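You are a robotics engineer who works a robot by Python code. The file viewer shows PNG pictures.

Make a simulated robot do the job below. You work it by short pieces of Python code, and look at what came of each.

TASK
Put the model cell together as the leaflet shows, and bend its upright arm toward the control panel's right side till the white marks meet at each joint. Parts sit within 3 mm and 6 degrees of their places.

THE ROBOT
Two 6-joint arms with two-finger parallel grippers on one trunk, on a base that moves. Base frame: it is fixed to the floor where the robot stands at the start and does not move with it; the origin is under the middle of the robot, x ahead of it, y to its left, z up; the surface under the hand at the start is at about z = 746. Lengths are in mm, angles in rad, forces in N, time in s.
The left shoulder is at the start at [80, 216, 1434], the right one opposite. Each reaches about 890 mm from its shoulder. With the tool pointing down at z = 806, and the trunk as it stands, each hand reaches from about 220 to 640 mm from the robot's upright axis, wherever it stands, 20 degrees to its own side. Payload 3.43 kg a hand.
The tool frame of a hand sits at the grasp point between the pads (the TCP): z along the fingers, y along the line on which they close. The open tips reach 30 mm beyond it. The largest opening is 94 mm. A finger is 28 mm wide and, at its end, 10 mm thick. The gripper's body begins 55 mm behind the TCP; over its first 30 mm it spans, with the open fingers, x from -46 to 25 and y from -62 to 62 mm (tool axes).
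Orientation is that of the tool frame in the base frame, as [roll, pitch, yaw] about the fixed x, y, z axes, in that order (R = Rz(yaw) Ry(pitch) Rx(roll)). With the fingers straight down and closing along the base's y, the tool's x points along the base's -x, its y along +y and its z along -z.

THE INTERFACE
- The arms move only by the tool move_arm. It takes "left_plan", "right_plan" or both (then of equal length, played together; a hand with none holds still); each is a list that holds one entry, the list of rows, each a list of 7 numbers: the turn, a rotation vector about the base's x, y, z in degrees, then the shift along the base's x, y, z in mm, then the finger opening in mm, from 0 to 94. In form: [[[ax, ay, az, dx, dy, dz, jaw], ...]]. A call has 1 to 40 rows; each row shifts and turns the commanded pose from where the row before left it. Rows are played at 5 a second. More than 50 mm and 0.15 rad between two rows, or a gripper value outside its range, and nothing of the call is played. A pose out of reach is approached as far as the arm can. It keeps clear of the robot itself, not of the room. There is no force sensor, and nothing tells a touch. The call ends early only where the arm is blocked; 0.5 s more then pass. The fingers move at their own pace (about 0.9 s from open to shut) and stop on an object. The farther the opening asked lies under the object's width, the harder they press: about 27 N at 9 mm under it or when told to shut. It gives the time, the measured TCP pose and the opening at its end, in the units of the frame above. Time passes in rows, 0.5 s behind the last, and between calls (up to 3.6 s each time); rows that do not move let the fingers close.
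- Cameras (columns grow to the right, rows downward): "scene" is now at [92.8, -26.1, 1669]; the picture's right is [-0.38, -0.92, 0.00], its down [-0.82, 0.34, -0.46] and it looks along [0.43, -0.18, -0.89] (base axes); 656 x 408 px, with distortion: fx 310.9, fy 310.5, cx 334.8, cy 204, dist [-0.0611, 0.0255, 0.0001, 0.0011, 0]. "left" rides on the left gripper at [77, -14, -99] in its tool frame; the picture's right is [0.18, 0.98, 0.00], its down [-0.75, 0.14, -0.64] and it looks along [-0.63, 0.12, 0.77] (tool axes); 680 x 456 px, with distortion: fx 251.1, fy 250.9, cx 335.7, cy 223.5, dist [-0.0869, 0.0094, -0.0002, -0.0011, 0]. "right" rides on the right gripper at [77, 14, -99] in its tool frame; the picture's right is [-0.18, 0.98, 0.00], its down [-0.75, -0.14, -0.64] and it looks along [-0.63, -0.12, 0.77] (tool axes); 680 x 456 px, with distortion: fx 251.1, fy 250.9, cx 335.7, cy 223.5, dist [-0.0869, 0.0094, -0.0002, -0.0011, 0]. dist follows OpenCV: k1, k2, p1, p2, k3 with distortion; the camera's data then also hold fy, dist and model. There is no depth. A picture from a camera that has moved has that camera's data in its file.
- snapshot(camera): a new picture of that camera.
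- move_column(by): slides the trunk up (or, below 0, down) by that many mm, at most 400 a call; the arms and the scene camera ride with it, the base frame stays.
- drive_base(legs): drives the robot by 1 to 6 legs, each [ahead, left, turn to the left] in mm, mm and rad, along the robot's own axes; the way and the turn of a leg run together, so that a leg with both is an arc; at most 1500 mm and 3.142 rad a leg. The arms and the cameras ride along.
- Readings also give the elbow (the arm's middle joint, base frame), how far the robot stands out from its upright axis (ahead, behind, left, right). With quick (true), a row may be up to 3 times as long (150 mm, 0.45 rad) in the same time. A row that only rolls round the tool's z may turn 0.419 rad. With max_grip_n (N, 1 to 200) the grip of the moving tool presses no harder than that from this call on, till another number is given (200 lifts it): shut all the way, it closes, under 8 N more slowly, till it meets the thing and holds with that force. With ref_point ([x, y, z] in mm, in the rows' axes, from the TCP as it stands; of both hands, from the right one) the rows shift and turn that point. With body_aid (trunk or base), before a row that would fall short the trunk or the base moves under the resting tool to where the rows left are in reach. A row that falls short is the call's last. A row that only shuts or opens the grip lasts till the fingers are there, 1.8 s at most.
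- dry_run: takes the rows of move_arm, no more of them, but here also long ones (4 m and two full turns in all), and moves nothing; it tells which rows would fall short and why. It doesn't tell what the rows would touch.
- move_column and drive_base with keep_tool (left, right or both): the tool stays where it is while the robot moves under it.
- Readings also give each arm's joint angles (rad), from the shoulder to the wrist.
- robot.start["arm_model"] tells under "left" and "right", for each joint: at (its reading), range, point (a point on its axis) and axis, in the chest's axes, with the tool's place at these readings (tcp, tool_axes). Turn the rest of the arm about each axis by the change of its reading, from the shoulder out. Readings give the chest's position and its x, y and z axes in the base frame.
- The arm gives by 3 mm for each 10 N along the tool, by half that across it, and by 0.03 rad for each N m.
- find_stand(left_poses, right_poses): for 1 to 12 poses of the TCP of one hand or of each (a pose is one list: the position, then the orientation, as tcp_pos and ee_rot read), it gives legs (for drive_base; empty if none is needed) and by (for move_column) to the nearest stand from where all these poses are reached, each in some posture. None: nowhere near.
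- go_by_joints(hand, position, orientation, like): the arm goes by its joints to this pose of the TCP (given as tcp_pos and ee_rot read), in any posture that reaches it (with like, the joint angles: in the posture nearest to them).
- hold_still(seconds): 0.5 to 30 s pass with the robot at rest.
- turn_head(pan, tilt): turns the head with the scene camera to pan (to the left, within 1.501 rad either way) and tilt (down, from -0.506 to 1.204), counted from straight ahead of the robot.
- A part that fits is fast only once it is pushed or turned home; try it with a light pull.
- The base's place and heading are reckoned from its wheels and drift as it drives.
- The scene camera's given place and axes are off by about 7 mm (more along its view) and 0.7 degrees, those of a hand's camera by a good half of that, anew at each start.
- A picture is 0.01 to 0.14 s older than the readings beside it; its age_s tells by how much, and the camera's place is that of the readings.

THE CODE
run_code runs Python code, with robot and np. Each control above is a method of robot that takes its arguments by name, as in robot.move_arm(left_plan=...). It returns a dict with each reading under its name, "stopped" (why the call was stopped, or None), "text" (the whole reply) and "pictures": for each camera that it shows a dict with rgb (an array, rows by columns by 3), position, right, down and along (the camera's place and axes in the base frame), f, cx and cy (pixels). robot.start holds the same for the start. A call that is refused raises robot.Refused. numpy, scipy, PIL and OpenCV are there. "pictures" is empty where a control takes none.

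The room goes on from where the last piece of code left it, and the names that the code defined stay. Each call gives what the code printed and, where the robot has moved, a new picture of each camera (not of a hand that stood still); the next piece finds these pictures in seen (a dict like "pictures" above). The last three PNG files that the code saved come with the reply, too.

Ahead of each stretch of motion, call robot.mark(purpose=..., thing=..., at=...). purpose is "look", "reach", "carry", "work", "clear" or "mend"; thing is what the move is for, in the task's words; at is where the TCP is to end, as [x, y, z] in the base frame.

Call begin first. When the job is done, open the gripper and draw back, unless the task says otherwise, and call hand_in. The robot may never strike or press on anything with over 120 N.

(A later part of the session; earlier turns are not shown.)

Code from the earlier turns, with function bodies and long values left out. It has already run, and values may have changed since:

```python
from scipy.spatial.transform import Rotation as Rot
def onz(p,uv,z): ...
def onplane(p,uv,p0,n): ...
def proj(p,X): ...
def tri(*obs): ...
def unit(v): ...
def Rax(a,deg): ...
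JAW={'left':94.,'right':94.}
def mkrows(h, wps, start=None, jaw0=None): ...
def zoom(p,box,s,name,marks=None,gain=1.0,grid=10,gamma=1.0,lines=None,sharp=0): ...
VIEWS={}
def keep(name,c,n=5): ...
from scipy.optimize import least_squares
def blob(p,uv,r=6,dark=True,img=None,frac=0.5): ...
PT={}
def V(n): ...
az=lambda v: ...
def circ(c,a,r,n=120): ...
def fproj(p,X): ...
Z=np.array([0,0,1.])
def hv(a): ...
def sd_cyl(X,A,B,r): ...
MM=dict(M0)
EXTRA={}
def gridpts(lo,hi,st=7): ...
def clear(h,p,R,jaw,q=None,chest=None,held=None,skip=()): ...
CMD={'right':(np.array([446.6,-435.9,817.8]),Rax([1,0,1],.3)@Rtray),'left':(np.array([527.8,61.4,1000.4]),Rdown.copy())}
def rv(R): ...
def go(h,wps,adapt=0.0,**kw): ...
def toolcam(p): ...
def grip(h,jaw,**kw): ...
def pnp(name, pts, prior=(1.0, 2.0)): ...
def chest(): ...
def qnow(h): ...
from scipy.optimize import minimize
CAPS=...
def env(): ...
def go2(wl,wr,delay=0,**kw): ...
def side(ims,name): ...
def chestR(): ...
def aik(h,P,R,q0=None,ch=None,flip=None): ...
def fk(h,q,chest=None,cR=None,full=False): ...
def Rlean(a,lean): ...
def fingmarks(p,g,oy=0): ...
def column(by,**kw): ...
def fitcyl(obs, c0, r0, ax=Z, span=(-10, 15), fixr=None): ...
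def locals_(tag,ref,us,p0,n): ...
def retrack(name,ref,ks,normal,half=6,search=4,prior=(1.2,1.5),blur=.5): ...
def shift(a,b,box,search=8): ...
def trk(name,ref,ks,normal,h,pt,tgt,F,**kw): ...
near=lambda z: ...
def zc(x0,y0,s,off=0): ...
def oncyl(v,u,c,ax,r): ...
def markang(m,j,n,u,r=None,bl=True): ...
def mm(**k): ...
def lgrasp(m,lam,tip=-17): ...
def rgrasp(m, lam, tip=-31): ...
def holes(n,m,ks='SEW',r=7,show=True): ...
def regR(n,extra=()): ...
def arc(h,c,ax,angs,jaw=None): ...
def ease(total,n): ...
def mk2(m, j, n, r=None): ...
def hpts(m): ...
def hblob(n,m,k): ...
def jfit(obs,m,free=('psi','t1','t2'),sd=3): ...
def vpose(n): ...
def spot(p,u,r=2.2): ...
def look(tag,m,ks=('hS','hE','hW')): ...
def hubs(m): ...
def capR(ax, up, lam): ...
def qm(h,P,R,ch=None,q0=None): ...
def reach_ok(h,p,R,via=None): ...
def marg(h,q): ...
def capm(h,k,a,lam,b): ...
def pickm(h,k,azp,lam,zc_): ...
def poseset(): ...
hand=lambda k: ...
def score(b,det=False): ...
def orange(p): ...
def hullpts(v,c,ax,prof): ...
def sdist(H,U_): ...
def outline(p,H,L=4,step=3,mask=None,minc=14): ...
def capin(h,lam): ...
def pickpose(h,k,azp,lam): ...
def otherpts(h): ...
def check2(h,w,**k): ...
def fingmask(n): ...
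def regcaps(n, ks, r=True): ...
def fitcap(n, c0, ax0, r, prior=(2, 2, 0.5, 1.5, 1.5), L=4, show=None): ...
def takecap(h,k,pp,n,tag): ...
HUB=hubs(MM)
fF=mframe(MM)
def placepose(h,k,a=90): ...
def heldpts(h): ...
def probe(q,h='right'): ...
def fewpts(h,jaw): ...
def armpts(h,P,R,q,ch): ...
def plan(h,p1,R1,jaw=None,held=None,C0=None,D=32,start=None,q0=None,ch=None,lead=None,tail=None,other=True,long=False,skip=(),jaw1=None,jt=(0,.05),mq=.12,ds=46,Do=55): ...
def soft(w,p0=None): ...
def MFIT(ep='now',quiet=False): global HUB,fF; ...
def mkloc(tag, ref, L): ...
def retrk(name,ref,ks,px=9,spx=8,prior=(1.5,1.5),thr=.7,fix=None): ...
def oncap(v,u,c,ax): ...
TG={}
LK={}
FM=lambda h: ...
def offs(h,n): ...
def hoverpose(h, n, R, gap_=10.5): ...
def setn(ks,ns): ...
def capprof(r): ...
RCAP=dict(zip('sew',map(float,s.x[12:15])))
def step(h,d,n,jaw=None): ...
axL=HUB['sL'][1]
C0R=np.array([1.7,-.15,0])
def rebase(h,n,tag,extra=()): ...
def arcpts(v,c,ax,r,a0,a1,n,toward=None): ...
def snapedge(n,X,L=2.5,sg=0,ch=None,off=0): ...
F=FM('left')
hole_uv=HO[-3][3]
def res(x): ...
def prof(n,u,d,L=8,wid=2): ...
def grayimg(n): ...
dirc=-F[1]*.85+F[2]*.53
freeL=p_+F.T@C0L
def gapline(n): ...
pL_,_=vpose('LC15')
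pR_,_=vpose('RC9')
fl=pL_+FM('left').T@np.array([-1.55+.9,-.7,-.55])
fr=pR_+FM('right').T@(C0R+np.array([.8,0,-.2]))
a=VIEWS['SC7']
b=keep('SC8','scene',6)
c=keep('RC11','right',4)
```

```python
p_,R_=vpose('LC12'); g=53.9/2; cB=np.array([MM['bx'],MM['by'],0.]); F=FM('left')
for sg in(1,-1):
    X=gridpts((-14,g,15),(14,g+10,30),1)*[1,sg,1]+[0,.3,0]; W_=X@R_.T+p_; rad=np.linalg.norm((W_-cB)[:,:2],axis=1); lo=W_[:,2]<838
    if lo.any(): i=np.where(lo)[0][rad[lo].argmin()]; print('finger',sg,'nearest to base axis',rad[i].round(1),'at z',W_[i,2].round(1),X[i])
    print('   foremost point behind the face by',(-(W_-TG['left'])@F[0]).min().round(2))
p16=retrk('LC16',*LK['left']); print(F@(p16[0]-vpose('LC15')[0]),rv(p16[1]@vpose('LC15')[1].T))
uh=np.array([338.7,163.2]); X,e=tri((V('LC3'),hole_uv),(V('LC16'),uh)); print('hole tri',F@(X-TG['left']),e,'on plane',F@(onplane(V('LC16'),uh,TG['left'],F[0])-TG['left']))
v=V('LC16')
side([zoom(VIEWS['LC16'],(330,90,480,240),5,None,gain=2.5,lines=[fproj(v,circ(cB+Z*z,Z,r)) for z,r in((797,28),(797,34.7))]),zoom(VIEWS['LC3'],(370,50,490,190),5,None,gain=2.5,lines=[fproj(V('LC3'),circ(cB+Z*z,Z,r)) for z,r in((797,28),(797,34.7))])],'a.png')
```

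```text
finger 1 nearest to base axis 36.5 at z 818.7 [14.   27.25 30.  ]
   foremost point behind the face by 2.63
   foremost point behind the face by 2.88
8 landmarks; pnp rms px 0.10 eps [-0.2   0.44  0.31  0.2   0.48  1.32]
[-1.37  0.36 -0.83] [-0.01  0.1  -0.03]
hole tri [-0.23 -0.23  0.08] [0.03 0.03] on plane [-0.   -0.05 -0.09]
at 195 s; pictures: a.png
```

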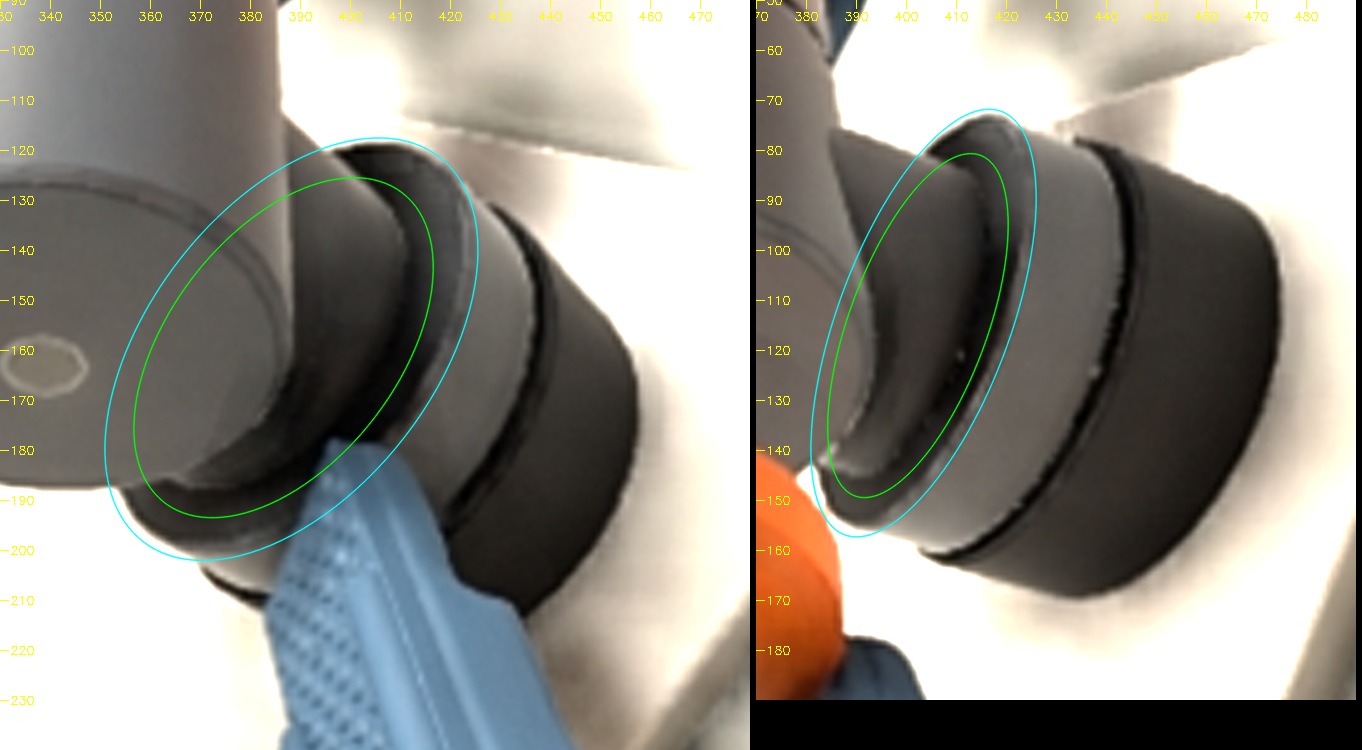

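```python
d_={k:blob(VIEWS['SC8'],proj(V('SC8'),PT[k])[0],3.5) for k in('pFL','pNR','th1','th2','ts1','ts2','tb','tg','tw')}; pnp('SC8',d_)
FC=onz(V('SC8'),(208.4,245.2),741.6+13.5); print('fallen cap',FC)
FC=np.r_[FC[:2],741.6]
shR=chest()+chestR()@np.array([79.7,-215.6,0]); aF=az(FC-shR); print(aF)
for th in(30,35,40,45):
    R=Rlean(aF,th); c_=np.array([14,.9,30])+np.array([-np.cos(np.radians(th)),0,np.sin(np.radians(th))])*3+np.array([np.sin(np.radians(th)),0,np.cos(np.radians(th))])*2
    print(th,[(z,round(float(marg('right',aik('right',FC-R@c_,R,np.zeros(7),np.r_[chest()[:2],z])).min()),2)) for z in(1340,1320,1300,1280)])
```

```text
pnp rms px 0.06 eps [ 0.03 -0.05  0.16  0.1   0.1  -0.17]
fallen cap [734.   148.69 755.1 ]
17.559970751912974
30 [(1340, 0.49), (1320, 0.6), (1300, 0.7), (1280, 0.78)]
35 [(1340, 0.58), (1320, 0.68), (1300, 0.78), (1280, 0.85)]
40 [(1340, 0.63), (1320, 0.74), (1300, 0.83), (1280, 0.91)]
45 [(1340, 0.67), (1320, 0.77), (1300, 0.86), (1280, 0.94)]
at 195 s; pictures: none, as the robot has not moved
```

```python
TH=25; HD=13.7
cR0,dnR=capin('right',TH); cR0=cR0+dnR*.6; cRb=cR0-dnR*HD; nR=-dnR    # back-face centre and peg direction in the right tool frame
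cL0,dnL=capin('left',25); cL0=cL0+dnL*.4
RpF=Rlean(8,TH); ppF=FC-RpF@cR0
pSL,RSL=HUB['sL'][0]-capR(axL,Z*np.cos(np.radians(58))-fF['v']*np.sin(np.radians(58)),25)@cL0,capR(axL,Z*np.cos(np.radians(58))-fF['v']*np.sin(np.radians(58)),25)
def ho(x,sg):
    c=x[:3]*100; n=axv_(x[3],x[4]); RL=capR(n,Rax(n,x[5]*57.3)@Z,25); yL=RL[:,1]; yR=Rax(n,sg*90+x[6]*57.3)@yL
    A=np.array([n,yR,np.cross(n,yR)]).T; B=np.array([nR,[0,1,0],np.cross(nR,[0,1,0])]).T; RR=A@B.T
    return c,n,(c-RL@cL0,RL),(c-RR@cRb,RR)
def axv_(a,e): return np.array([np.cos(a)*np.cos(e),np.sin(a)*np.cos(e),np.sin(e)])
ang=lambda A,B:Rot.from_matrix(A@B.T).magnitude()
Rpe=Rlean(-25,0); E0={k:v for k,v in env().items() if k in('eB','eA','wA','fo','sA','panel','btn','tray','table','beacon')}
def hocost(x,sg,det=False):
    c,n,(pl,RL),(pr_,RR)=ho(x,sg); ql=aik('left',np.array([pl,pl-n*40]),np.array([RL,RL]),np.array([0,0,0,1,1,-1,0.])); qr=aik('right',pr_,RR,np.array([0,0,0,1,0,-1,0.]))
    m=min(marg('left',ql).min(),marg('right',qr).min()); dmin=1e9
    for h,p,R,q in(('left',pl,RL,ql[:1]),('right',pr_,RR,qr)):
        X=fewpts(h,70); A,ra=armpts(h,p[None],R[None],q,chest()); Q=np.vstack([X[:,:3]@R.T+p,A[0]]); r=np.r_[X[:,3],ra]; dmin=min(dmin,min((fn(Q)-r).min() for fn in E0.values()))
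    rot=ang(RR,RpF)+ang(RR,Rpe)+2*ang(RL,RSL); dist=(np.linalg.norm(pr_-ppF-Z*90)+np.linalg.norm(pr_-CAPS['e1'])+2*np.linalg.norm(pl-pSL))/330
    if det: print('margin %.2f clear %.0f rot %.2f dist %.2f'%(m,dmin,rot,dist),c,'n az %.0f el %.0f roll %.0f skew %.0f'%tuple(x[3:7]*57.3),'\n  ql',ql[0],'qr',qr[0])
    return rot+dist+15*max(0,.3-m)+.1*max(0,45-dmin)+30*x[6]**2
sols=[]
for sg in(1,-1):
    for r0 in(-1,0,1):
        s=minimize(hocost,[6,1.2,9.8,-2.5,.3,r0,0],args=(sg,),method='Nelder-Mead',options=dict(maxfev=1200,xatol=.01,fatol=.01,adaptive=True,initial_simplex=np.vstack([np.zeros(7),np.diag([.5,.5,.5,.4,.4,.5,.1])])+[6,1.2,9.8,-2.5,.3,r0,0])); sols.append((s.fun,sg,s.x))
for c_,sg,x in sorted(sols,key=lambda a:a[0])[:4]: print(round(c_,2),sg,end=' '); hocost(x,sg,True)
```

```text
6.52 -1 margin 0.30 clear 45 rot 4.10 dist 2.41 [527.42  66.76 982.15] n az -84 el 56 roll 2 skew -1 
  ql [ 0.05 -0.12  0.    1.04  2.28 -1.55  0.75] qr [-0.38 -0.04  0.    1.97  0.61 -1.51  0.07]
6.58 -1 margin 0.30 clear 45 rot 3.99 dist 2.57 [474.63  58.7  972.16] n az -95 el 52 roll 13 skew -1 
  ql [-0.01 -0.19 -0.    1.1   2.22 -1.55  0.63] qr [-0.32 -0.26  0.    2.1   0.69 -1.35 -0.05]
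6.76 -1 margin 0.30 clear 45 rot 3.89 dist 2.64 [508.1   69.62 994.72] n az -109 el 42 roll 37 skew -5 
  ql [ 0.17 -0.19  0.    1.29  1.98 -1.57  0.57] qr [-0.29 -0.27  0.    2.01  0.95 -1.13 -0.33]
7.63 1 margin 0.32 clear 45 rot 5.86 dist 1.76 [614.38  97.21 890.19] n az -81 el 9 roll 92 skew 1 
  ql [ 0.19 -0.18  0.    1.1   2.28 -1.06 -0.87] qr [-0.34  0.62  0.    0.57  0.94 -1.53  1.08]
at 195 s; pictures: none, as the robot has not moved
```

```python
xh=np.array([5.6,.95,9.85,np.radians(-85),np.radians(52),0,0]); hocost(xh,-1,True); cH,nH,(pHL,RHL),(pHR,RHR)=ho(xh,-1)
MM['capS']=True
EXTRA['capsR']=lambda X:np.min([sd_cyl(X,HUB[k][0],HUB[k][0]-HUB[k][1]*14,RCAP[k[0]]) for k in PLACED],0)
PLACED={'sR'}
EXTRA['fallen']=lambda X:sd_cyl(X,FC,FC+Z*20,28)
DZ=-90; hovF=ppF+Z*45-hv(8)*10
# right: back off, then over the model to above the fallen cap
p0,R0_=CMD['right']; axR=HUB['sR'][1]; p1=p0-axR*18
pl0,Rl0=CMD['left']; pl1=pl0-axL*20
RwL=Rot.from_rotvec(Rot.from_matrix(RHL@Rl0.T).as_rotvec()*.75).as_matrix()@Rl0; waitL=np.array([590,290,1000.])
print(qm('left',waitL,RwL,q0=qnow('left')),marg('left',aik('left',waitL,RwL,qnow('left'))))
wL=[(pl1,Rl0,68,50)]+soft(plan('left',waitL,RwL,start=(pl1,Rl0),lead=-axL+Z*.3,C0=[pl1-axL*40,(pl1+waitL)/2,waitL-np.array([0,50,20.])],other=False))
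ql=check2('left',wL,thr=30)
c=clear('left',waitL+Z*DZ,RwL,68,ql,chest()+Z*DZ); print(sorted((round(v),k) for k,v in c.items())[:3])
wR=[(p1,R0_,68,50)]+soft(plan('right',hovF-Z*DZ,RpF,start=(p1,R0_),lead=-axR*.3+fF['v']*.3+Z,C0=[p1+np.array([10,-30,120.]),np.array([470,-170,1150.]),hovF+np.array([-90,-60,230.])],other=(waitL,RwL),jaw1=72))
sv=CMD['left']; CMD['left']=(waitL,RwL); check2('right',wR,thr=40); CMD['left']=sv; print(len(wL),len(wR))
```

```text
margin 0.25 clear 56 rot 4.17 dist 2.41 [560.  95. 985.] n az -85 el 52 roll 0 skew 0 
  ql [ 0.24 -0.09  0.    1.07  2.11 -1.62  0.93] qr [-0.44  0.04  0.    1.87  0.63 -1.45  0.15]
(np.float64(-0.18680780231763716), array([ 0.82,  0.09,  0.  ,  1.1 ,  1.76, -2.19,  1.03])) [[ 1.05  1.24  0.49  0.85  1.1  -0.19  1.98]]
plan: length 302 top z 1000 margin -0.19 near [(24, 'sA', 0), (25, 'turret', 0), (34, 'tray', 0), (37, 'table', 0), (70, 'eB', 0)]
curve 8 rows, bow [0.03 0.01 0.05] pen 5.54
10 rows; max dq/row 0.18; limit margin -0.19; q end [ 0.82  0.09  0.    1.1   1.76 -2.19  1.03] 
  near: [((14.7, 0), ('finger', 'sA')), ((15.4, 0), ('finger', 'turret')), ((17.1, 0), ('finger', 'base'))]
  margin -0.19 joint 5 row 9
[(43, ('fore', 'table')), (43, ('wrist', 'table')), (73, ('body', 'table'))]
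plan: length 677 top z 1040 margin 0.12 near [(8, 'capsR', 0), (18, 'sB', 0), (21, 'up', 0), (27, 'table', 0), (32, 'eA', 13)]
curve 21 rows, bow [-0.46 -0.2   0.42] pen 0.00
23 rows; max dq/row 0.26; limit margin 0.12; q end [-0.76  0.59  0.    0.9  -0.09 -1.07  0.22] 
  near: [((5.4, 0), ('finger', 'capsR')), ((9.2, 0), ('finger', 'sB')), ((12.1, 0), ('finger', 'up')), ((30.6, 12), ('finger', 'eA')), ((34.9, 0), ('body', 'table')), ((35.4, 1), ('finger', 'table')), ((39.2, 13), ('finger', 'eB'))]
  margin 0.12 joint 2 row 5
10 23
at 195 s; pictures: none, as the robot has not moved
```

```python
from scipy.spatial.distance import cdist
def allpts(h,p,R,jaw,ch=None,q0=None):
    ch=chest() if ch is None else ch; q=aik(h,p,R,qnow(h) if q0 is None else q0,ch); X=fewpts(h,jaw); A,ra=armpts(h,p[None],R[None],q,ch); return np.vstack([X[:,:3]@R.T+p,A[0]]),np.r_[X[:,3],ra]
def armgap(a,b): return (cdist(a[0],b[0])-a[1][:,None]-b[1][None]).min()
qA=qnow('left'); qB=aik('left',pHL-nH*45,RHL,qA)[0]
RP=[allpts('right',p,RpF,72) for p in(ppF-Z*DZ,hovF-Z*DZ)]+[allpts('right',x[0],x[1],72) for x in wR[12:21:2]]+[allpts('right',pHR,RHR,56)]
def wcost(q,det=False):
    q=np.r_[q[:2],0,q[2:]]; p,R=fk('left',q); P=allpts('left',p,R,68,q0=q); g=min(armgap(P,r) for r in RP); m=marg('left',q[None]).min(); low=(P[0][:,2]-P[1]).min()+DZ-765
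    if det: print(p,q,'gap',g,'margin',m,'low',low)
    return np.linalg.norm((q-qA)*[2,2,0,2,1,1,.7])+np.linalg.norm((q-qB)*[2,2,0,2,1,1,.7])+.05*max(0,70-g)+10*max(0,.25-m)+.05*max(0,35-low)
s=minimize(wcost,[.55,-.05,1.3,1.7,-1.6,.4],method='Nelder-Mead',options=dict(maxfev=900,adaptive=True)); wcost(s.x,True); waitL,RwL=fk('left',np.r_[s.x[:2],0,s.x[2:]])
wL=[(pl1,Rl0,68,50)]+soft(plan('left',waitL,RwL,start=(pl1,Rl0),lead=-axL+Z*.3,C0=[pl1-axL*40,(pl1+waitL)/2,waitL*.85+pl1*.15],other=False))
ql=check2('left',wL,thr=30)
wR=[(p1,R0_,68,50)]+soft(plan('right',hovF-Z*DZ,RpF,start=(p1,R0_),lead=-axR*.3+fF['v']*.3+Z,C0=[p1+np.array([10,-30,120.]),np.array([470,-170,1150.]),hovF+np.array([-90,-60,230.])],other=(waitL,RwL),jaw1=72))
sv=CMD['left']; CMD['left']=(waitL,RwL); check2('right',wR,thr=60); CMD['left']=sv; print(len(wL),len(wR))
```

```text
[641.57 206.09 972.93] [ 0.61 -0.05  0.    1.27  1.78 -1.6   0.38] gap 7.082605791084129 margin 0.40657335650653303 low 34.99954880289647
plan: length 233 top z 973 margin 0.35 near [(24, 'sA', 0), (25, 'turret', 0), (34, 'tray', 0), (37, 'table', 0), (70, 'eB', 0)]
curve 8 rows, bow [ 0.01 -0.    0.01] pen 0.00
10 rows; max dq/row 0.11; limit margin 0.35; q end [ 0.61 -0.05  0.    1.27  1.78 -1.6   0.38] 
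  near: [((14.7, 0), ('finger', 'sA')), ((15.4, 0), ('finger', 'turret')), ((17.1, 0), ('finger', 'base'))]
  margin 0.35 joint 5 row 4
plan: length 686 top z 1022 margin 0.12 near [(-16, 'other', 25), (8, 'capsR', 0), (18, 'sB', 0), (21, 'up', 0), (27, 'table', 0)]
curve 18 rows, bow [-0.17 -0.18  0.24] pen 0.00
20 rows; max dq/row 0.24; limit margin 0.13; q end [-0.76  0.59  0.    0.9  -0.09 -1.07  0.22] 
  near: [((0.7, 19), ('body', 'other')), ((5.4, 0), ('finger', 'capsR')), ((9.2, 0), ('finger', 'sB')), ((11.1, 19), ('cam', 'other')), ((12.1, 0), ('finger', 'up')), ((12.6, 19), ('wrist', 'other')), ((28.0, 18), ('finger', 'other')), ((30.6, 9), ('finger', 'eA')), ((31.1, 11), ('finger', 'fo'))]
  margin 0.12 joint 2 row 3
10 20
at 195 s; pictures: none, as the robot has not moved
```

```python
rng=np.random.default_rng(0); best=[]
for i in range(2500):
    x=rng.uniform([.5,-.28,1.0,1.0,-1.75,-.3],[1.15,.1,1.9,2.3,-.9,.9]); q=np.r_[x[:2],0,x[2:]]
    if marg('left',q[None]).min()<.15: continue
    p,R=fk('left',q); P=allpts('left',p,R,68,q0=q)
    if (P[0][:,2]-P[1]).min()+DZ-765<30 or min(armgap(P,r) for r in RP)<65: continue
    best.append((np.linalg.norm((q-qA)*[2,2,0,2,1,1,.7])+np.linalg.norm((q-qB)*[2,2,0,2,1,1,.7]),x))
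best.sort(key=lambda a:a[0]); print(len(best))
for c_,x in best[:3]: print(round(c_,2),end=' '); wcost(x,True)
x=best[0][1]; waitL,RwL=fk('left',np.r_[x[:2],0,x[2:]])
wL=[(pl1,Rl0,68,50)]+soft(plan('left',waitL,RwL,start=(pl1,Rl0),lead=-axL+Z*.3,C0=[pl1-axL*40,(pl1+waitL)/2,waitL*.85+pl1*.15],other=False))
ql=check2('left',wL,thr=30)
wR=[(p1,R0_,68,50)]+soft(plan('right',hovF-Z*DZ,RpF,start=(p1,R0_),lead=-axR*.3+fF['v']*.3+Z,C0=[p1+np.array([10,-30,120.]),np.array([470,-170,1150.]),hovF+np.array([-90,-60,230.])],other=(waitL,RwL),jaw1=72))
sv=CMD['left']; CMD['left']=(waitL,RwL); check2('right',wR,thr=60); CMD['left']=sv; print(len(wL),len(wR))
```

```text
345
3.12 [ 771.24  320.31 1007.03] [ 0.73  0.09  0.    1.12  2.11 -1.28  0.34] gap 82.35191224500993 margin 0.6001394660055618 low 36.80806915732035
3.31 [ 705.29  311.74 1088.21] [ 0.73  0.08  0.    1.21  2.28 -1.66  0.78] gap 79.11021810268845 margin 0.3497003001639929 low 58.84965706451089
3.44 [774.77 314.83 936.29] [ 0.77  0.09  0.    1.23  1.53 -1.18  0.55] gap 73.87006432239617 margin 0.5575305342928369 low 31.072036651460508
plan: length 396 top z 1007 margin 0.37 near [(24, 'sA', 0), (25, 'turret', 0), (34, 'tray', 0), (37, 'table', 0), (70, 'eB', 0)]
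curve 12 rows, bow [0.02 0.01 0.03] pen 0.00
14 rows; max dq/row 0.09; limit margin 0.39; q end [ 0.73  0.09  0.    1.12  2.11 -1.28  0.34] 
  near: [((14.7, 0), ('finger', 'sA')), ((15.4, 0), ('finger', 'turret')), ((17.1, 0), ('finger', 'base'))]
  margin 0.37 joint 3 row 0
plan: length 670 top z 1031 margin 0.12 near [(8, 'capsR', 0), (18, 'sB', 0), (21, 'up', 0), (27, 'table', 0), (31, 'eA', 13)]
curve 20 rows, bow [-0.37 -0.19  0.36] pen 0.00
22 rows; max dq/row 0.26; limit margin 0.12; q end [-0.76  0.59  0.    0.9  -0.09 -1.07  0.22] 
  near: [((5.4, 0), ('finger', 'capsR')), ((9.2, 0), ('finger', 'sB')), ((12.1, 0), ('finger', 'up')), ((30.1, 11), ('finger', 'eA')), ((34.9, 0), ('body', 'table')), ((35.5, 13), ('finger', 'eB')), ((35.6, 0), ('finger', 'table')), ((38.7, 13), ('finger', 'fo')), ((47.4, 0), ('finger', 'base'))]
  margin 0.12 joint 2 row 4
14 22
at 195 s; pictures: none, as the robot has not moved
```

```python
wR=[(a,b,68,d) for a,b,c,d in wR]
r=robot.dry_run(left_plan=[mkrows('left',wL,start=CMD['left'])+[[0]*6+[68]]*8],right_plan=[mkrows('right',wR,start=CMD['right'])]); print(r['text'])
if 'every row' in r['text']:
    robot.mark(purpose='mend',thing='fallen large cap',at=ppF.tolist())
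    go2(wL,wR)
    column(DZ)
    keep('RF1','right',6); keep('LF1','left',5); keep('SF1','scene',6)
    zoom(VIEWS['RF1'],(250,70,430,230),6,'a.png',gain=1.3,grid=20,lines=[fproj(V('RF1'),circ(FC+Z*z,Z,r)) for z,r in((HD,27.7),(5,27.7),(HD+6.6,4))]);
```

```text
every row is in reach
left at [ 771.62  319.55 1005.19] err [ 0.38 -0.76 -1.84] rot err [-0.05  0.23  0.23] gap 67.4 q [0.73, 0.091, 0.0, 1.114, 2.119, -1.276, 0.34]
right at [721.55 145.04 912.28] err [ 0.29 -0.95  0.77] rot err [ 0.3  -0.21  0.07] gap 68.1 q [-0.759, 0.588, 0.0, 0.915, -0.087, -1.07, 0.218]
t 200.2 None [135.9, 183.4, 1437.4]
right at [721.64 144.26 822.97] err [ 0.38 -1.73  1.47] [ 0.37 -0.22  0.12]
left at [772.15 319.38 917.21] err [ 0.92 -0.94  0.18] [-0.02  0.24  0.23]
chest [ 134.4  183.5 1349.9] None 201.8
at 202 s; pictures: scene, right, left, a.png
```

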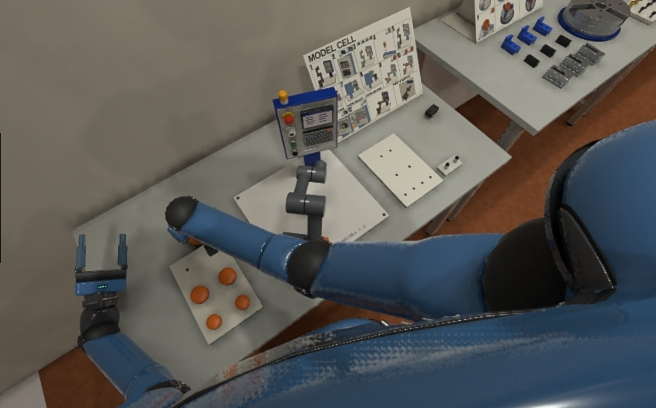

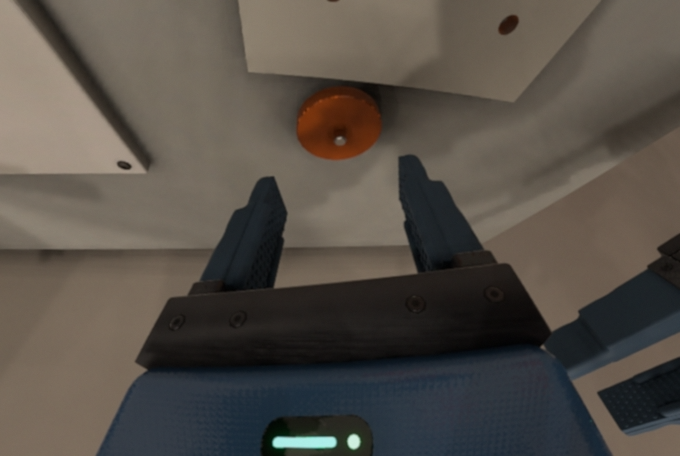

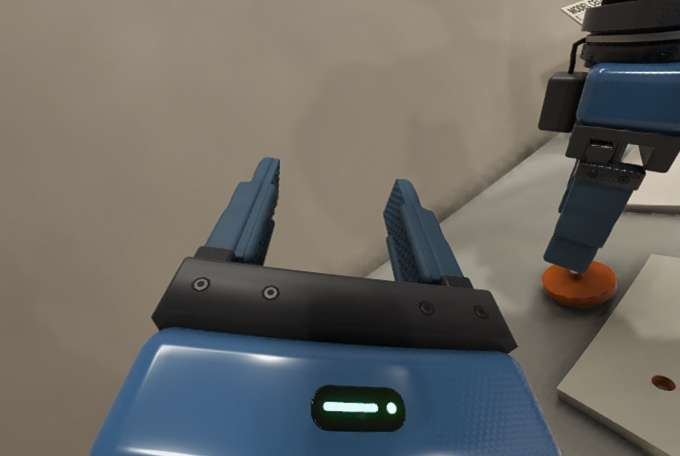

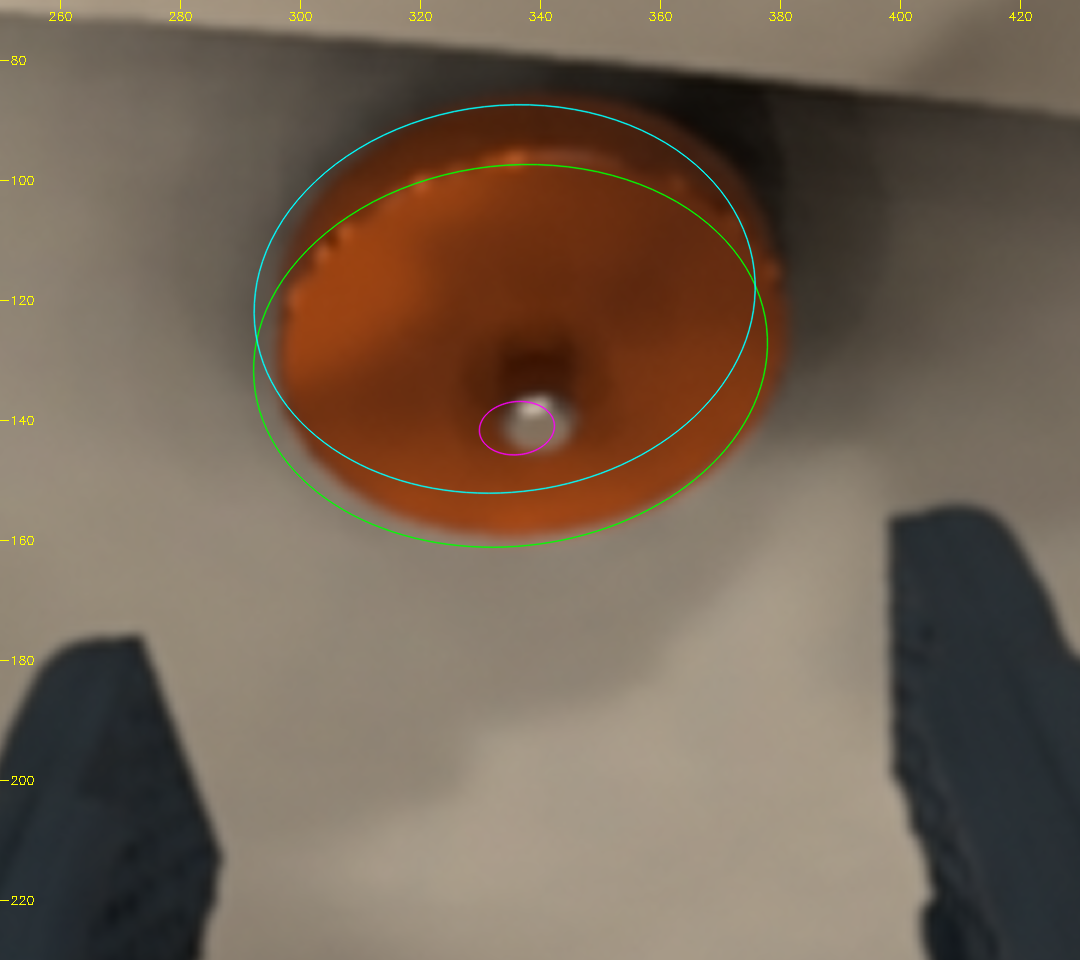

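```python
uR=blob(VIEWS['RF1'],(508.5,25),16); uL=blob(VIEWS['LF1'],(663,382.5),18); pnp('RF1',{'pFL':blob(VIEWS['RF1'],(124,164.5),10)})
X,e=tri((V('RF1'),uR),(V('LF1'),uL)); print('tray hole s2',X,e,CAPS['s2'],onz(V('RF1'),uR,753.4),onz(V('LF1'),uL,753.4))
def fitcapw(views,c0,ax0,r,prior=(3,3,1.5,3,3),L=6,masks={},show=None,ws=None):
    # cap in the base frame from several views
    O={n:outline(VIEWS[n],hullpts(V(n),c0,ax0,capprof(r)),L=L,step=2,mask=(lambda u,m=fingmask(n),k=masks.get(n):m(u) and (k is None or k(u))) if n not in masks or masks[n]!='none' else None) for n in views}; e1=unit(np.cross([.3,.9,.1],ax0)); e2=np.cross(ax0,e1); B=np.array([e1,e2,ax0])
    un=lambda x:(c0+x[:3]@B,unit(ax0+np.radians(x[3])*e1+np.radians(x[4])*e2))
    s=least_squares(lambda x:np.r_[np.concatenate([sdist(hullpts(V(n),*un(x),capprof(r)),O[n]) for n in views if len(O[n])]),x/prior],np.zeros(5),loss='soft_l1',f_scale=.5); c,ax=un(s.x)
    print({n:len(O[n]) for n in O},'rms px %.2f'%np.sqrt(np.mean(s.fun[:-5]**2)),'shift',s.x,'cap at',c,ax)
    if show is not None:
        for n in views:
            u=proj(V(n),c)[0]; show.append(zoom(VIEWS[n],(u[0]-60,u[1]-55,u[0]+60,u[1]+55),5.5,None,gain=1.5,marks=O[n],grid=20,lines=[fproj(V(n),circ(c+ax*z,ax,rr)) for z,rr in((0,r),(-8.6,r),(7,3.5))]))
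    return c,ax
sh_=[]; cF,aF_=fitcapw(['RF1','LF1'],FC+Z*HD+np.array([-1.5,2,0]),Z,RCAP['s'],masks={'LF1':'none'},show=sh_); side(sh_,'a.png')
```

```text
pnp rms px 0.06 eps [-1.65  0.16 -1.08  0.02 -1.25 -0.24]
tray hole s2 [669.89 230.04 753.18] [0.39 0.39] [669.99 231.78 753.4 ] [669.38 229.91 753.4 ] [670.25 230.03 753.4 ]
{'RF1': 92, 'LF1': 47} rms px 0.85 shift [ 1.77 -1.   -1.63 -0.2   0.13] cap at [733.86 149.19 753.67] [-0.  0.  1.]
at 202 s; pictures: a.png
```

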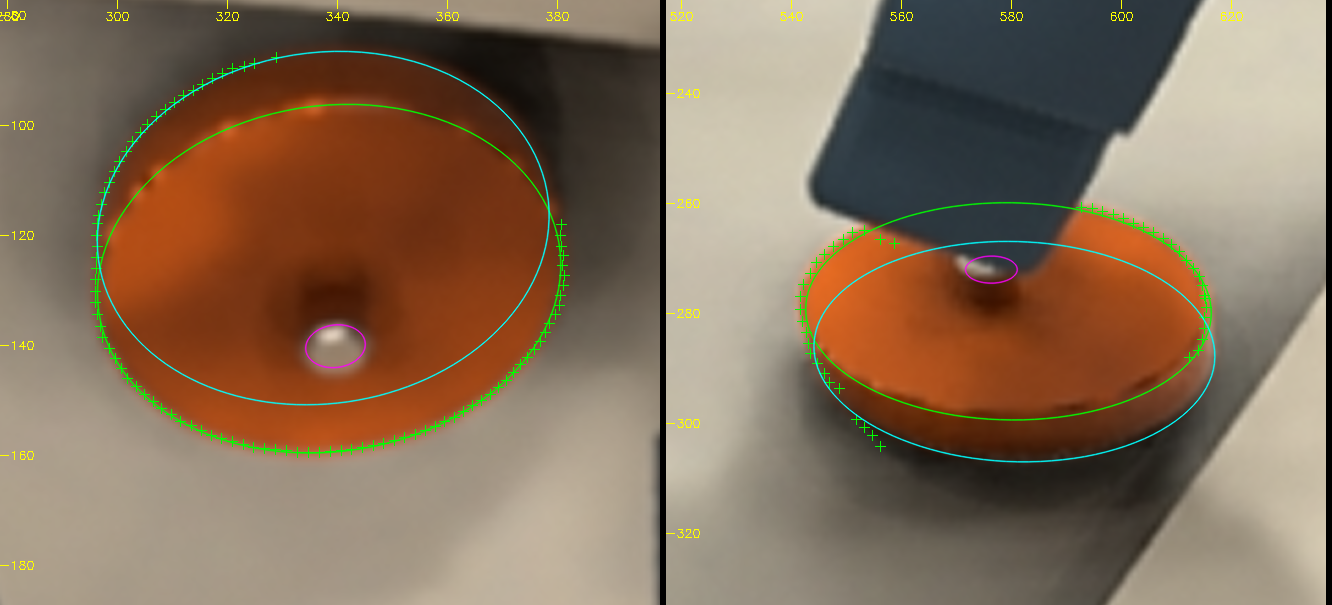

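```python
fw=np.array([-np.cos(np.radians(TH)),0,np.sin(np.radians(TH))]); cRb=np.array([14,.9,30])+fw*3.5-dnR*10
p_,R_=vpose('RF1'); tgt=cF-RpF@cRb+(CMD['right'][0]-p_)*.8-Z*.5
robot.mark(purpose='mend',thing='fallen large cap',at=(cF-RpF@cRb).tolist())
go('right',[(tgt+Z*26-hv(8)*5,None,None,50),(tgt+Z*9-hv(8)*1,None,None,50),(tgt,None,None,50)])
keep('RF2','right',5); c1,a1=fitcap('RF2',cRb,nR,RCAP['s'],prior=(3,3,1.5,.5,.5),L=6)
if abs(c1[1]-.9)<2.5 and abs((c1-cRb)@dnR)<2.2:
    grip('right',2*RCAP['s']-14); keep('RF3','right',6); keep('LF3','left',5); sh_=[]; c1,a1=fitcap('RF3',c1,a1,RCAP['s'],prior=(3,3,1.5,.5,.5),show=sh_); side(sh_,'a.png')
```

```text
right at [731.02 148.59 777.03] err [ 0.29 -2.34  1.97] rot err [ 0.29 -0.13  0.05] gap 68.1 q [-0.759, 0.731, 0.0, 0.499, -0.106, -0.799, 0.253] t 202.9 chest z 1349.8
RF2 89 pts rms px 0.79 shift [-0.84  1.13  0.42 -1.72  1.59] cap at [ 7.19  2.03 21.68]
gap 53.8 t 203.9 None
RF3 67 pts rms px 0.37 shift [-0.71  0.36  0.23  0.05  0.49] cap at [ 7.76  2.4  21.2 ]
at 204 s; pictures: scene, right, a.png
```

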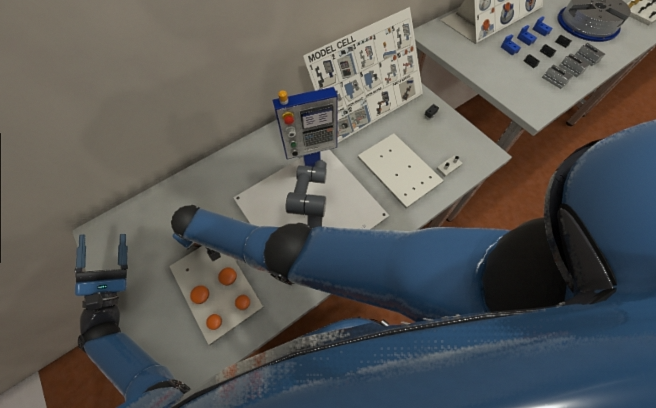

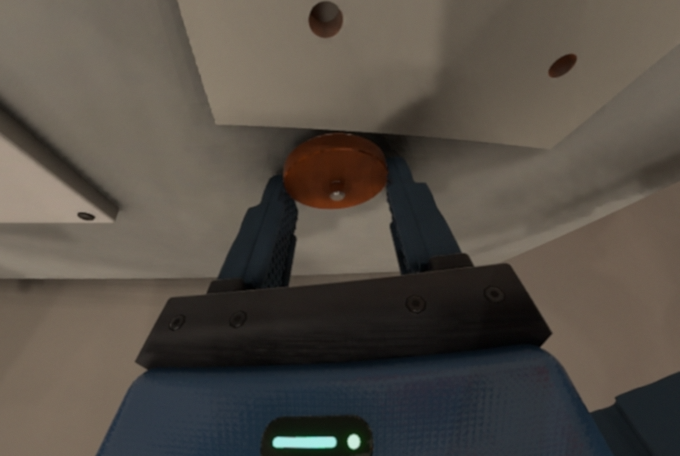

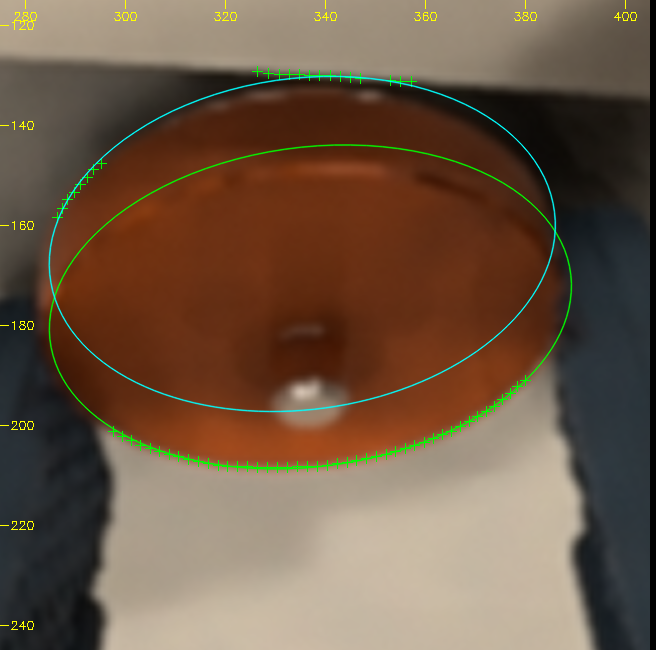

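```python
EXTRA.pop('fallen')
robot.mark(purpose='mend',thing='fallen large cap',at=pHR.tolist())
column(90)
keep('RF4','right',6); sh_=[]; c1,a1=fitcap('RF4',cRb,nR,RCAP['s'],prior=(3,3,2,2,1),show=sh_); print(np.degrees(a1-nR)); side(sh_,'a.png')
cRb=c1; cH,nH,(pHL,RHL),(pHR,RHR)=ho(xh,-1)
heldR=np.vstack([circ(cRb,nR,27.7,16),circ(cRb-nR*9,nR,27.7,16)])
preL=pHL-nH*42
wR=soft(plan('right',pHR,RHR,held=heldR,C0=[CMD['right'][0]*(1-t)+pHR*t+Z*15 for t in(.25,.5,.75)]))
sv=CMD['right']; CMD['right']=(pHR,RHR)
wL=soft(plan('left',preL,RHL,tail=nH,C0=[CMD['left'][0]*(1-t)+preL*t for t in(.25,.5,.75)],Do=32)); check2('left',wL,thr=45); CMD['right']=sv
check2('right',wR,held=heldR,thr=45); print(len(wL),len(wR))
```

```text
right at [730.72 148.96 865.16] err [-0.   -1.97  0.1 ] [ 0.38 -0.12  0.03]
left at [ 772.7   319.36 1005.93] err [ 1.47 -0.95 -1.11] [-0.06  0.22  0.2 ]
chest [ 136.   183.3 1437.7] None 205.6
RF4 105 pts rms px 0.17 shift [-0.46  0.44  0.97  0.59  0.48] cap at [ 6.61  1.34 21.34]
[-0.53  0.48  0.25]
plan: length 231 top z 1002 margin 0.23 near [(55, 'eB', 24), (68, 'other', 0), (72, 'tray', 0), (76, 'fo', 24), (79, 'eA', 25)]
curve 6 rows, bow [-0.    0.01 -0.01] pen 0.00
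plan: length 294 top z 1007 margin 0.23 near [(35, 'tray', 24), (38, 'table', 24), (49, 'other', 25), (113, 'sA', 25), (129, 'turret', 25)]
curve 9 rows, bow [-0.02 -0.02  0.  ] pen 0.00
10 rows; max dq/row 0.07; limit margin 0.24; q end [ 0.34 -0.01  0.    0.84  2.03 -1.77  0.83] 
  near: [((35.6, 9), ('fore', 'tray')), ((35.7, 9), ('wrist', 'tray')), ((40.3, 9), ('fore', 'table')), ((40.3, 9), ('wrist', 'table'))]
  margin 0.24 joint 5 row 9
7 rows; max dq/row 0.32; limit margin 0.56; q end [-0.44  0.04  0.    1.87  0.63 -1.45  0.15] 
  near: []
  margin 0.55 joint 3 row 0
10 7
at 206 s; pictures: scene, right, left, a.png
```

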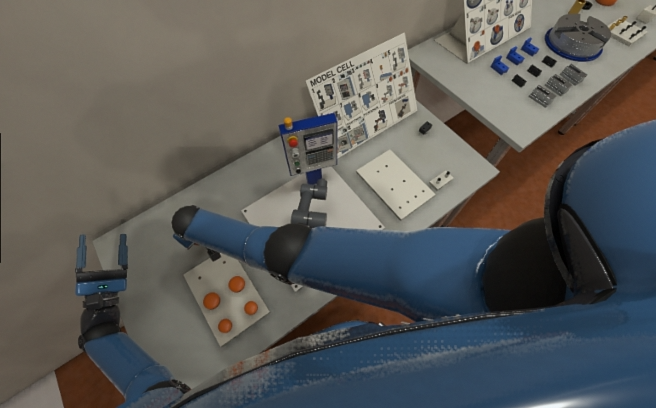

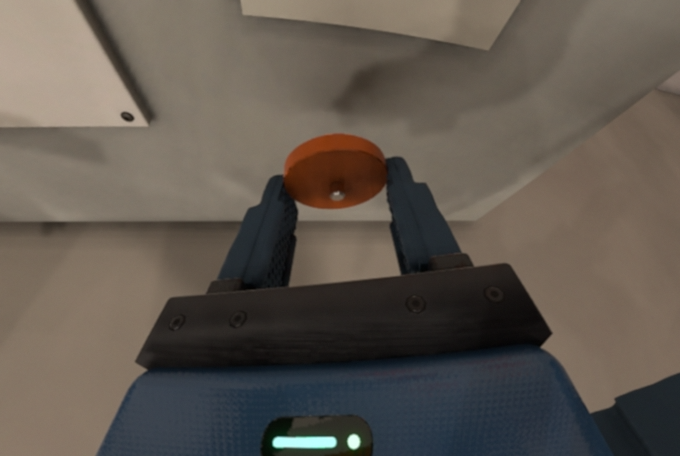

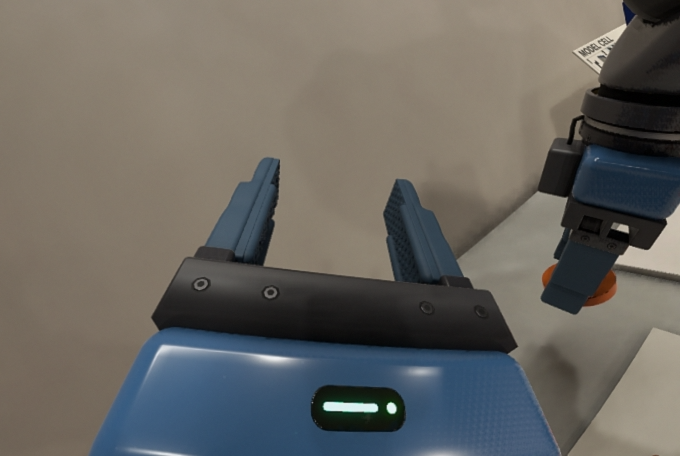

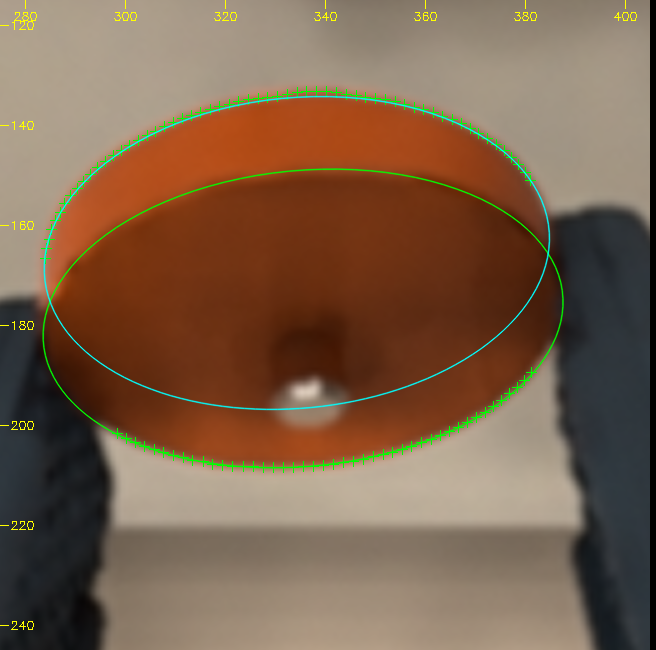

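```python
r=robot.dry_run(left_plan=[mkrows('left',wL+[(pHL,RHL,68,21)],start=CMD['left'])],right_plan=[mkrows('right',wR,start=CMD['right'])+[[0]*6+[JAW['right']]]*(len(wL)+2-len(wR))]); print(r['text'])
if 'every row' in r['text']:
    robot.mark(purpose='mend',thing='fallen large cap',at=pHL.tolist())
    go2(wL,wR,delay=1)
    keep('LH1','left',6); keep('RH1','right',6)
    pr_,Rr_=vpose('RH1'); pl_,Rl_=vpose('LH1'); c0=Rl_.T@(pr_+Rr_@cRb-pl_); a0=Rl_.T@Rr_@nR; print(c0,a0)
    tc=toolcam(VIEWS['LH1']); u=fproj(tc,c0[None])[0]
    zoom(VIEWS['LH1'],(u[0]-80,u[1]-70,u[0]+80,u[1]+70),6,'a.png',gain=1.4,grid=20,lines=[fproj(tc,circ(c0-a0*z,a0,27.56)) for z in(0,8.6)]);
```

```text
every row is in reach
left at [556.73 144.29 925.31] err [ 0.85 -0.12 -1.09] rot err [ 0.23  0.13 -0.1 ] gap 67.4 q [0.34, -0.002, 0.0, 0.827, 2.03, -1.765, 0.831]
right at [ 557.9    78.17 1002.28] err [-0.36 -1.94  0.67] rot err [ 0.26 -0.1  -0.17] gap 53.8 q [-0.433, 0.038, 0.0, 1.873, 0.639, -1.449, 0.15]
t 208.3 None [135.0, 183.3, 1437.9]
[30.11  2.07 73.61] [0.42 0.   0.91]
at 208 s; pictures: scene, right, left, a.png
```

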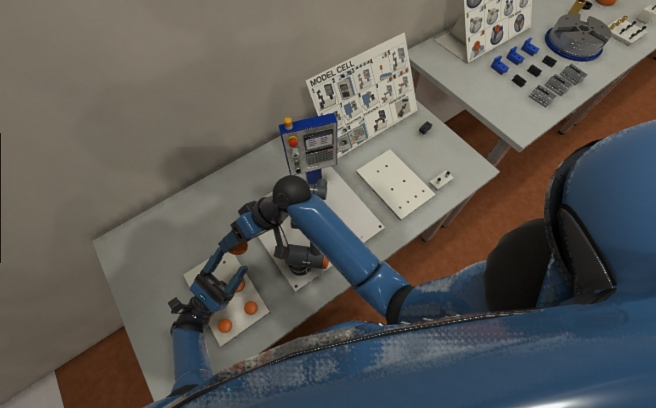

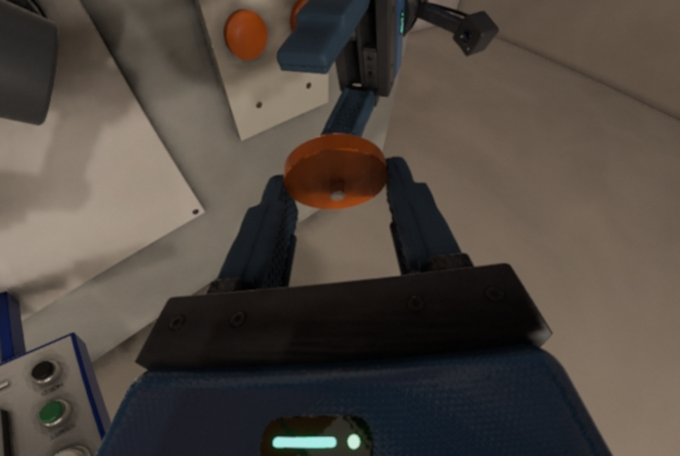

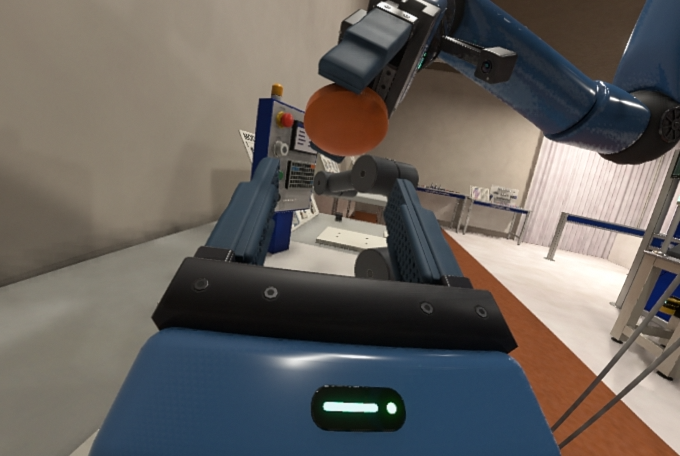

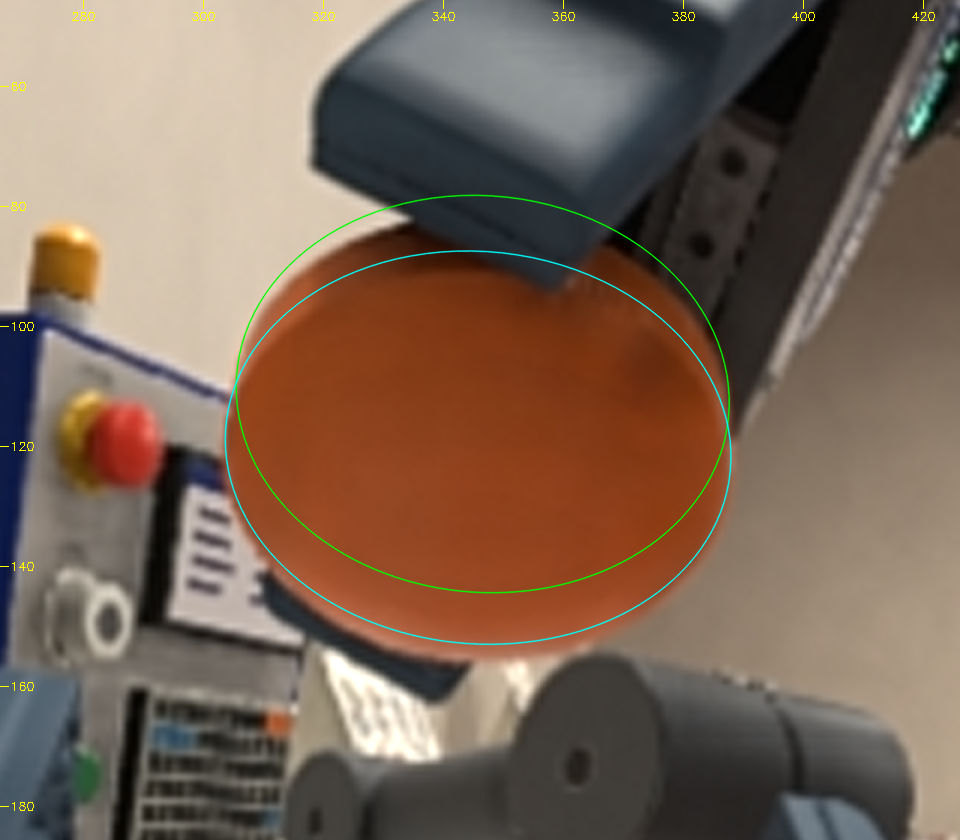

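```python
def lcorners(nl,nr,d=np.zeros(3)):
    pl_,Rl_=vpose(nl); g=VIEWS[nl]['st']['left_finger_gap']/2+.5
    X=np.array([[x,sg*y+.3,30.] for sg in(1,-1) for y in(g,g+9) for x in(13,-13)]); return fproj(V(nr),(X-d)@Rl_.T+pl_)
sh_=[]; c2,a2=fitcap('LH1',c0+np.array([-2,0,-1.]),a0,RCAP['s'],prior=(2,2,2,.4,.4),L=5,show=None); print(c2-c0)
zoom(VIEWS['RH1'],(260,20,390,150),7,'a.png',gain=2,marks=lcorners('LH1','RH1',c2-c0));
```

```text
LH1 86 pts rms px 1.60 shift [-0.33  0.02  1.13  0.92 -0.13] cap at [28.28  2.1  73.78]
[-1.82  0.03  0.17]
at 208 s; pictures: a.png
```

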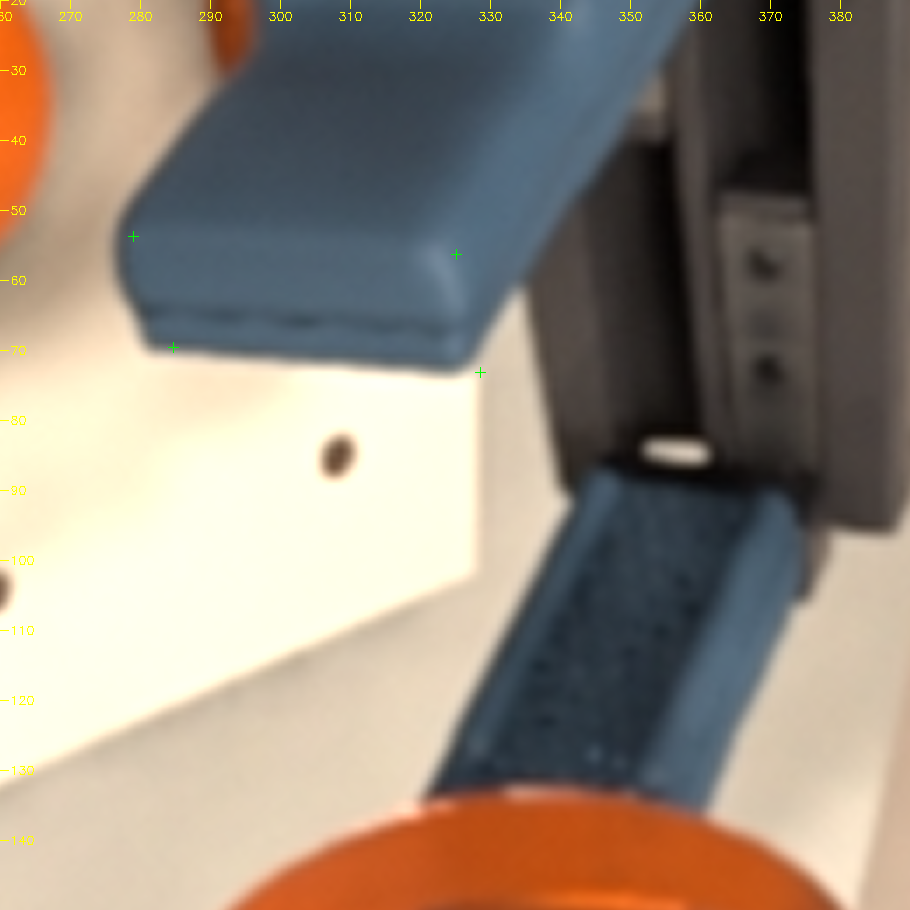

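```python
def jointfit(nl,nr,cor,c0,a0):
    tc=toolcam(VIEWS[nl]); m=fingmask(nl); u0=fproj(tc,c0[None])[0]; O=outline(VIEWS[nl],hullpts(tc,c0,a0,capprof(RCAP['s'])),L=5,step=2,mask=lambda u:m(u) and not(u[1]<u0[1]-5 and -14<u[0]-u0[0]<40))
    def res(d): return np.r_[sdist(hullpts(tc,c0+d,a0,capprof(RCAP['s'])),O)/1.5,(lcorners(nl,nr,d)[cor[0]]-cor[1]).ravel()/.6,d/2.5]
    s=least_squares(res,np.zeros(3),loss='soft_l1',f_scale=.5); print(len(O),'d',s.x,'corner res',(lcorners(nl,nr,s.x)[cor[0]]-cor[1]).ravel()); return c0+s.x
LCs=lcorners('LH1','RH1'); print(LCs)
idx=[int(np.linalg.norm(LCs-u,axis=1).argmin()) for u in([281,70],[326,73.3])]
c2=jointfit('LH1','RH1',(idx,np.array([[281,70],[326,73.3]])),c0,a0); print(c2,cL0)
pl_,Rl_=vpose('LH1'); tgt=CMD['left'][0]+Rl_@(c2-cL0)
go('left',[(tgt-nH*22,None,None,50),(tgt-nH*8,None,None,50),(tgt,None,None,50)])
keep('LH2','left',6); keep('RH2','right',6)
pr_,Rr_=vpose('RH2'); pl_,Rl_=vpose('LH2'); c0=Rl_.T@(pr_+Rr_@cRb-pl_); a0=Rl_.T@Rr_@nR; print('by readings',c0,a0)
tc=toolcam(VIEWS['LH2'])
side([zoom(VIEWS['LH2'],(270,110,410,230),5,None,gain=1.5,grid=20,lines=[fproj(tc,circ(cL0-a0*z,a0,27.56)) for z in(0,8.6)]),zoom(VIEWS['RH2'],(270,85,410,225),5,None,gain=2,grid=20,marks=lcorners('LH2','RH2',cL0-c0))],'a.png')
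```

```text
[[325.12  72.98]
 [281.72  69.46]
 [321.5   56.2 ]
 [275.9   53.68]
 [343.   157.47]
 [311.8  151.19]
 [344.54 164.86]
 [314.49 158.53]]
76 d [-1.19  0.12 -0.3 ] corner res [2.41 0.14 1.06 0.46]
[28.92  2.19 73.31] [11.96  0.2  32.72]
left at [558.1  115.89 959.49] err [ 1.68  0.15 -0.33] rot err [ 0.39 -0.02 -0.02] gap 67.4 q [0.229, -0.087, 0.0, 1.07, 2.11, -1.611, 0.927] t 209.3 chest z 1437.9
by readings [12.23  1.21 32.07] [0.43 0.   0.9 ]
at 209 s; pictures: scene, left, a.png
```

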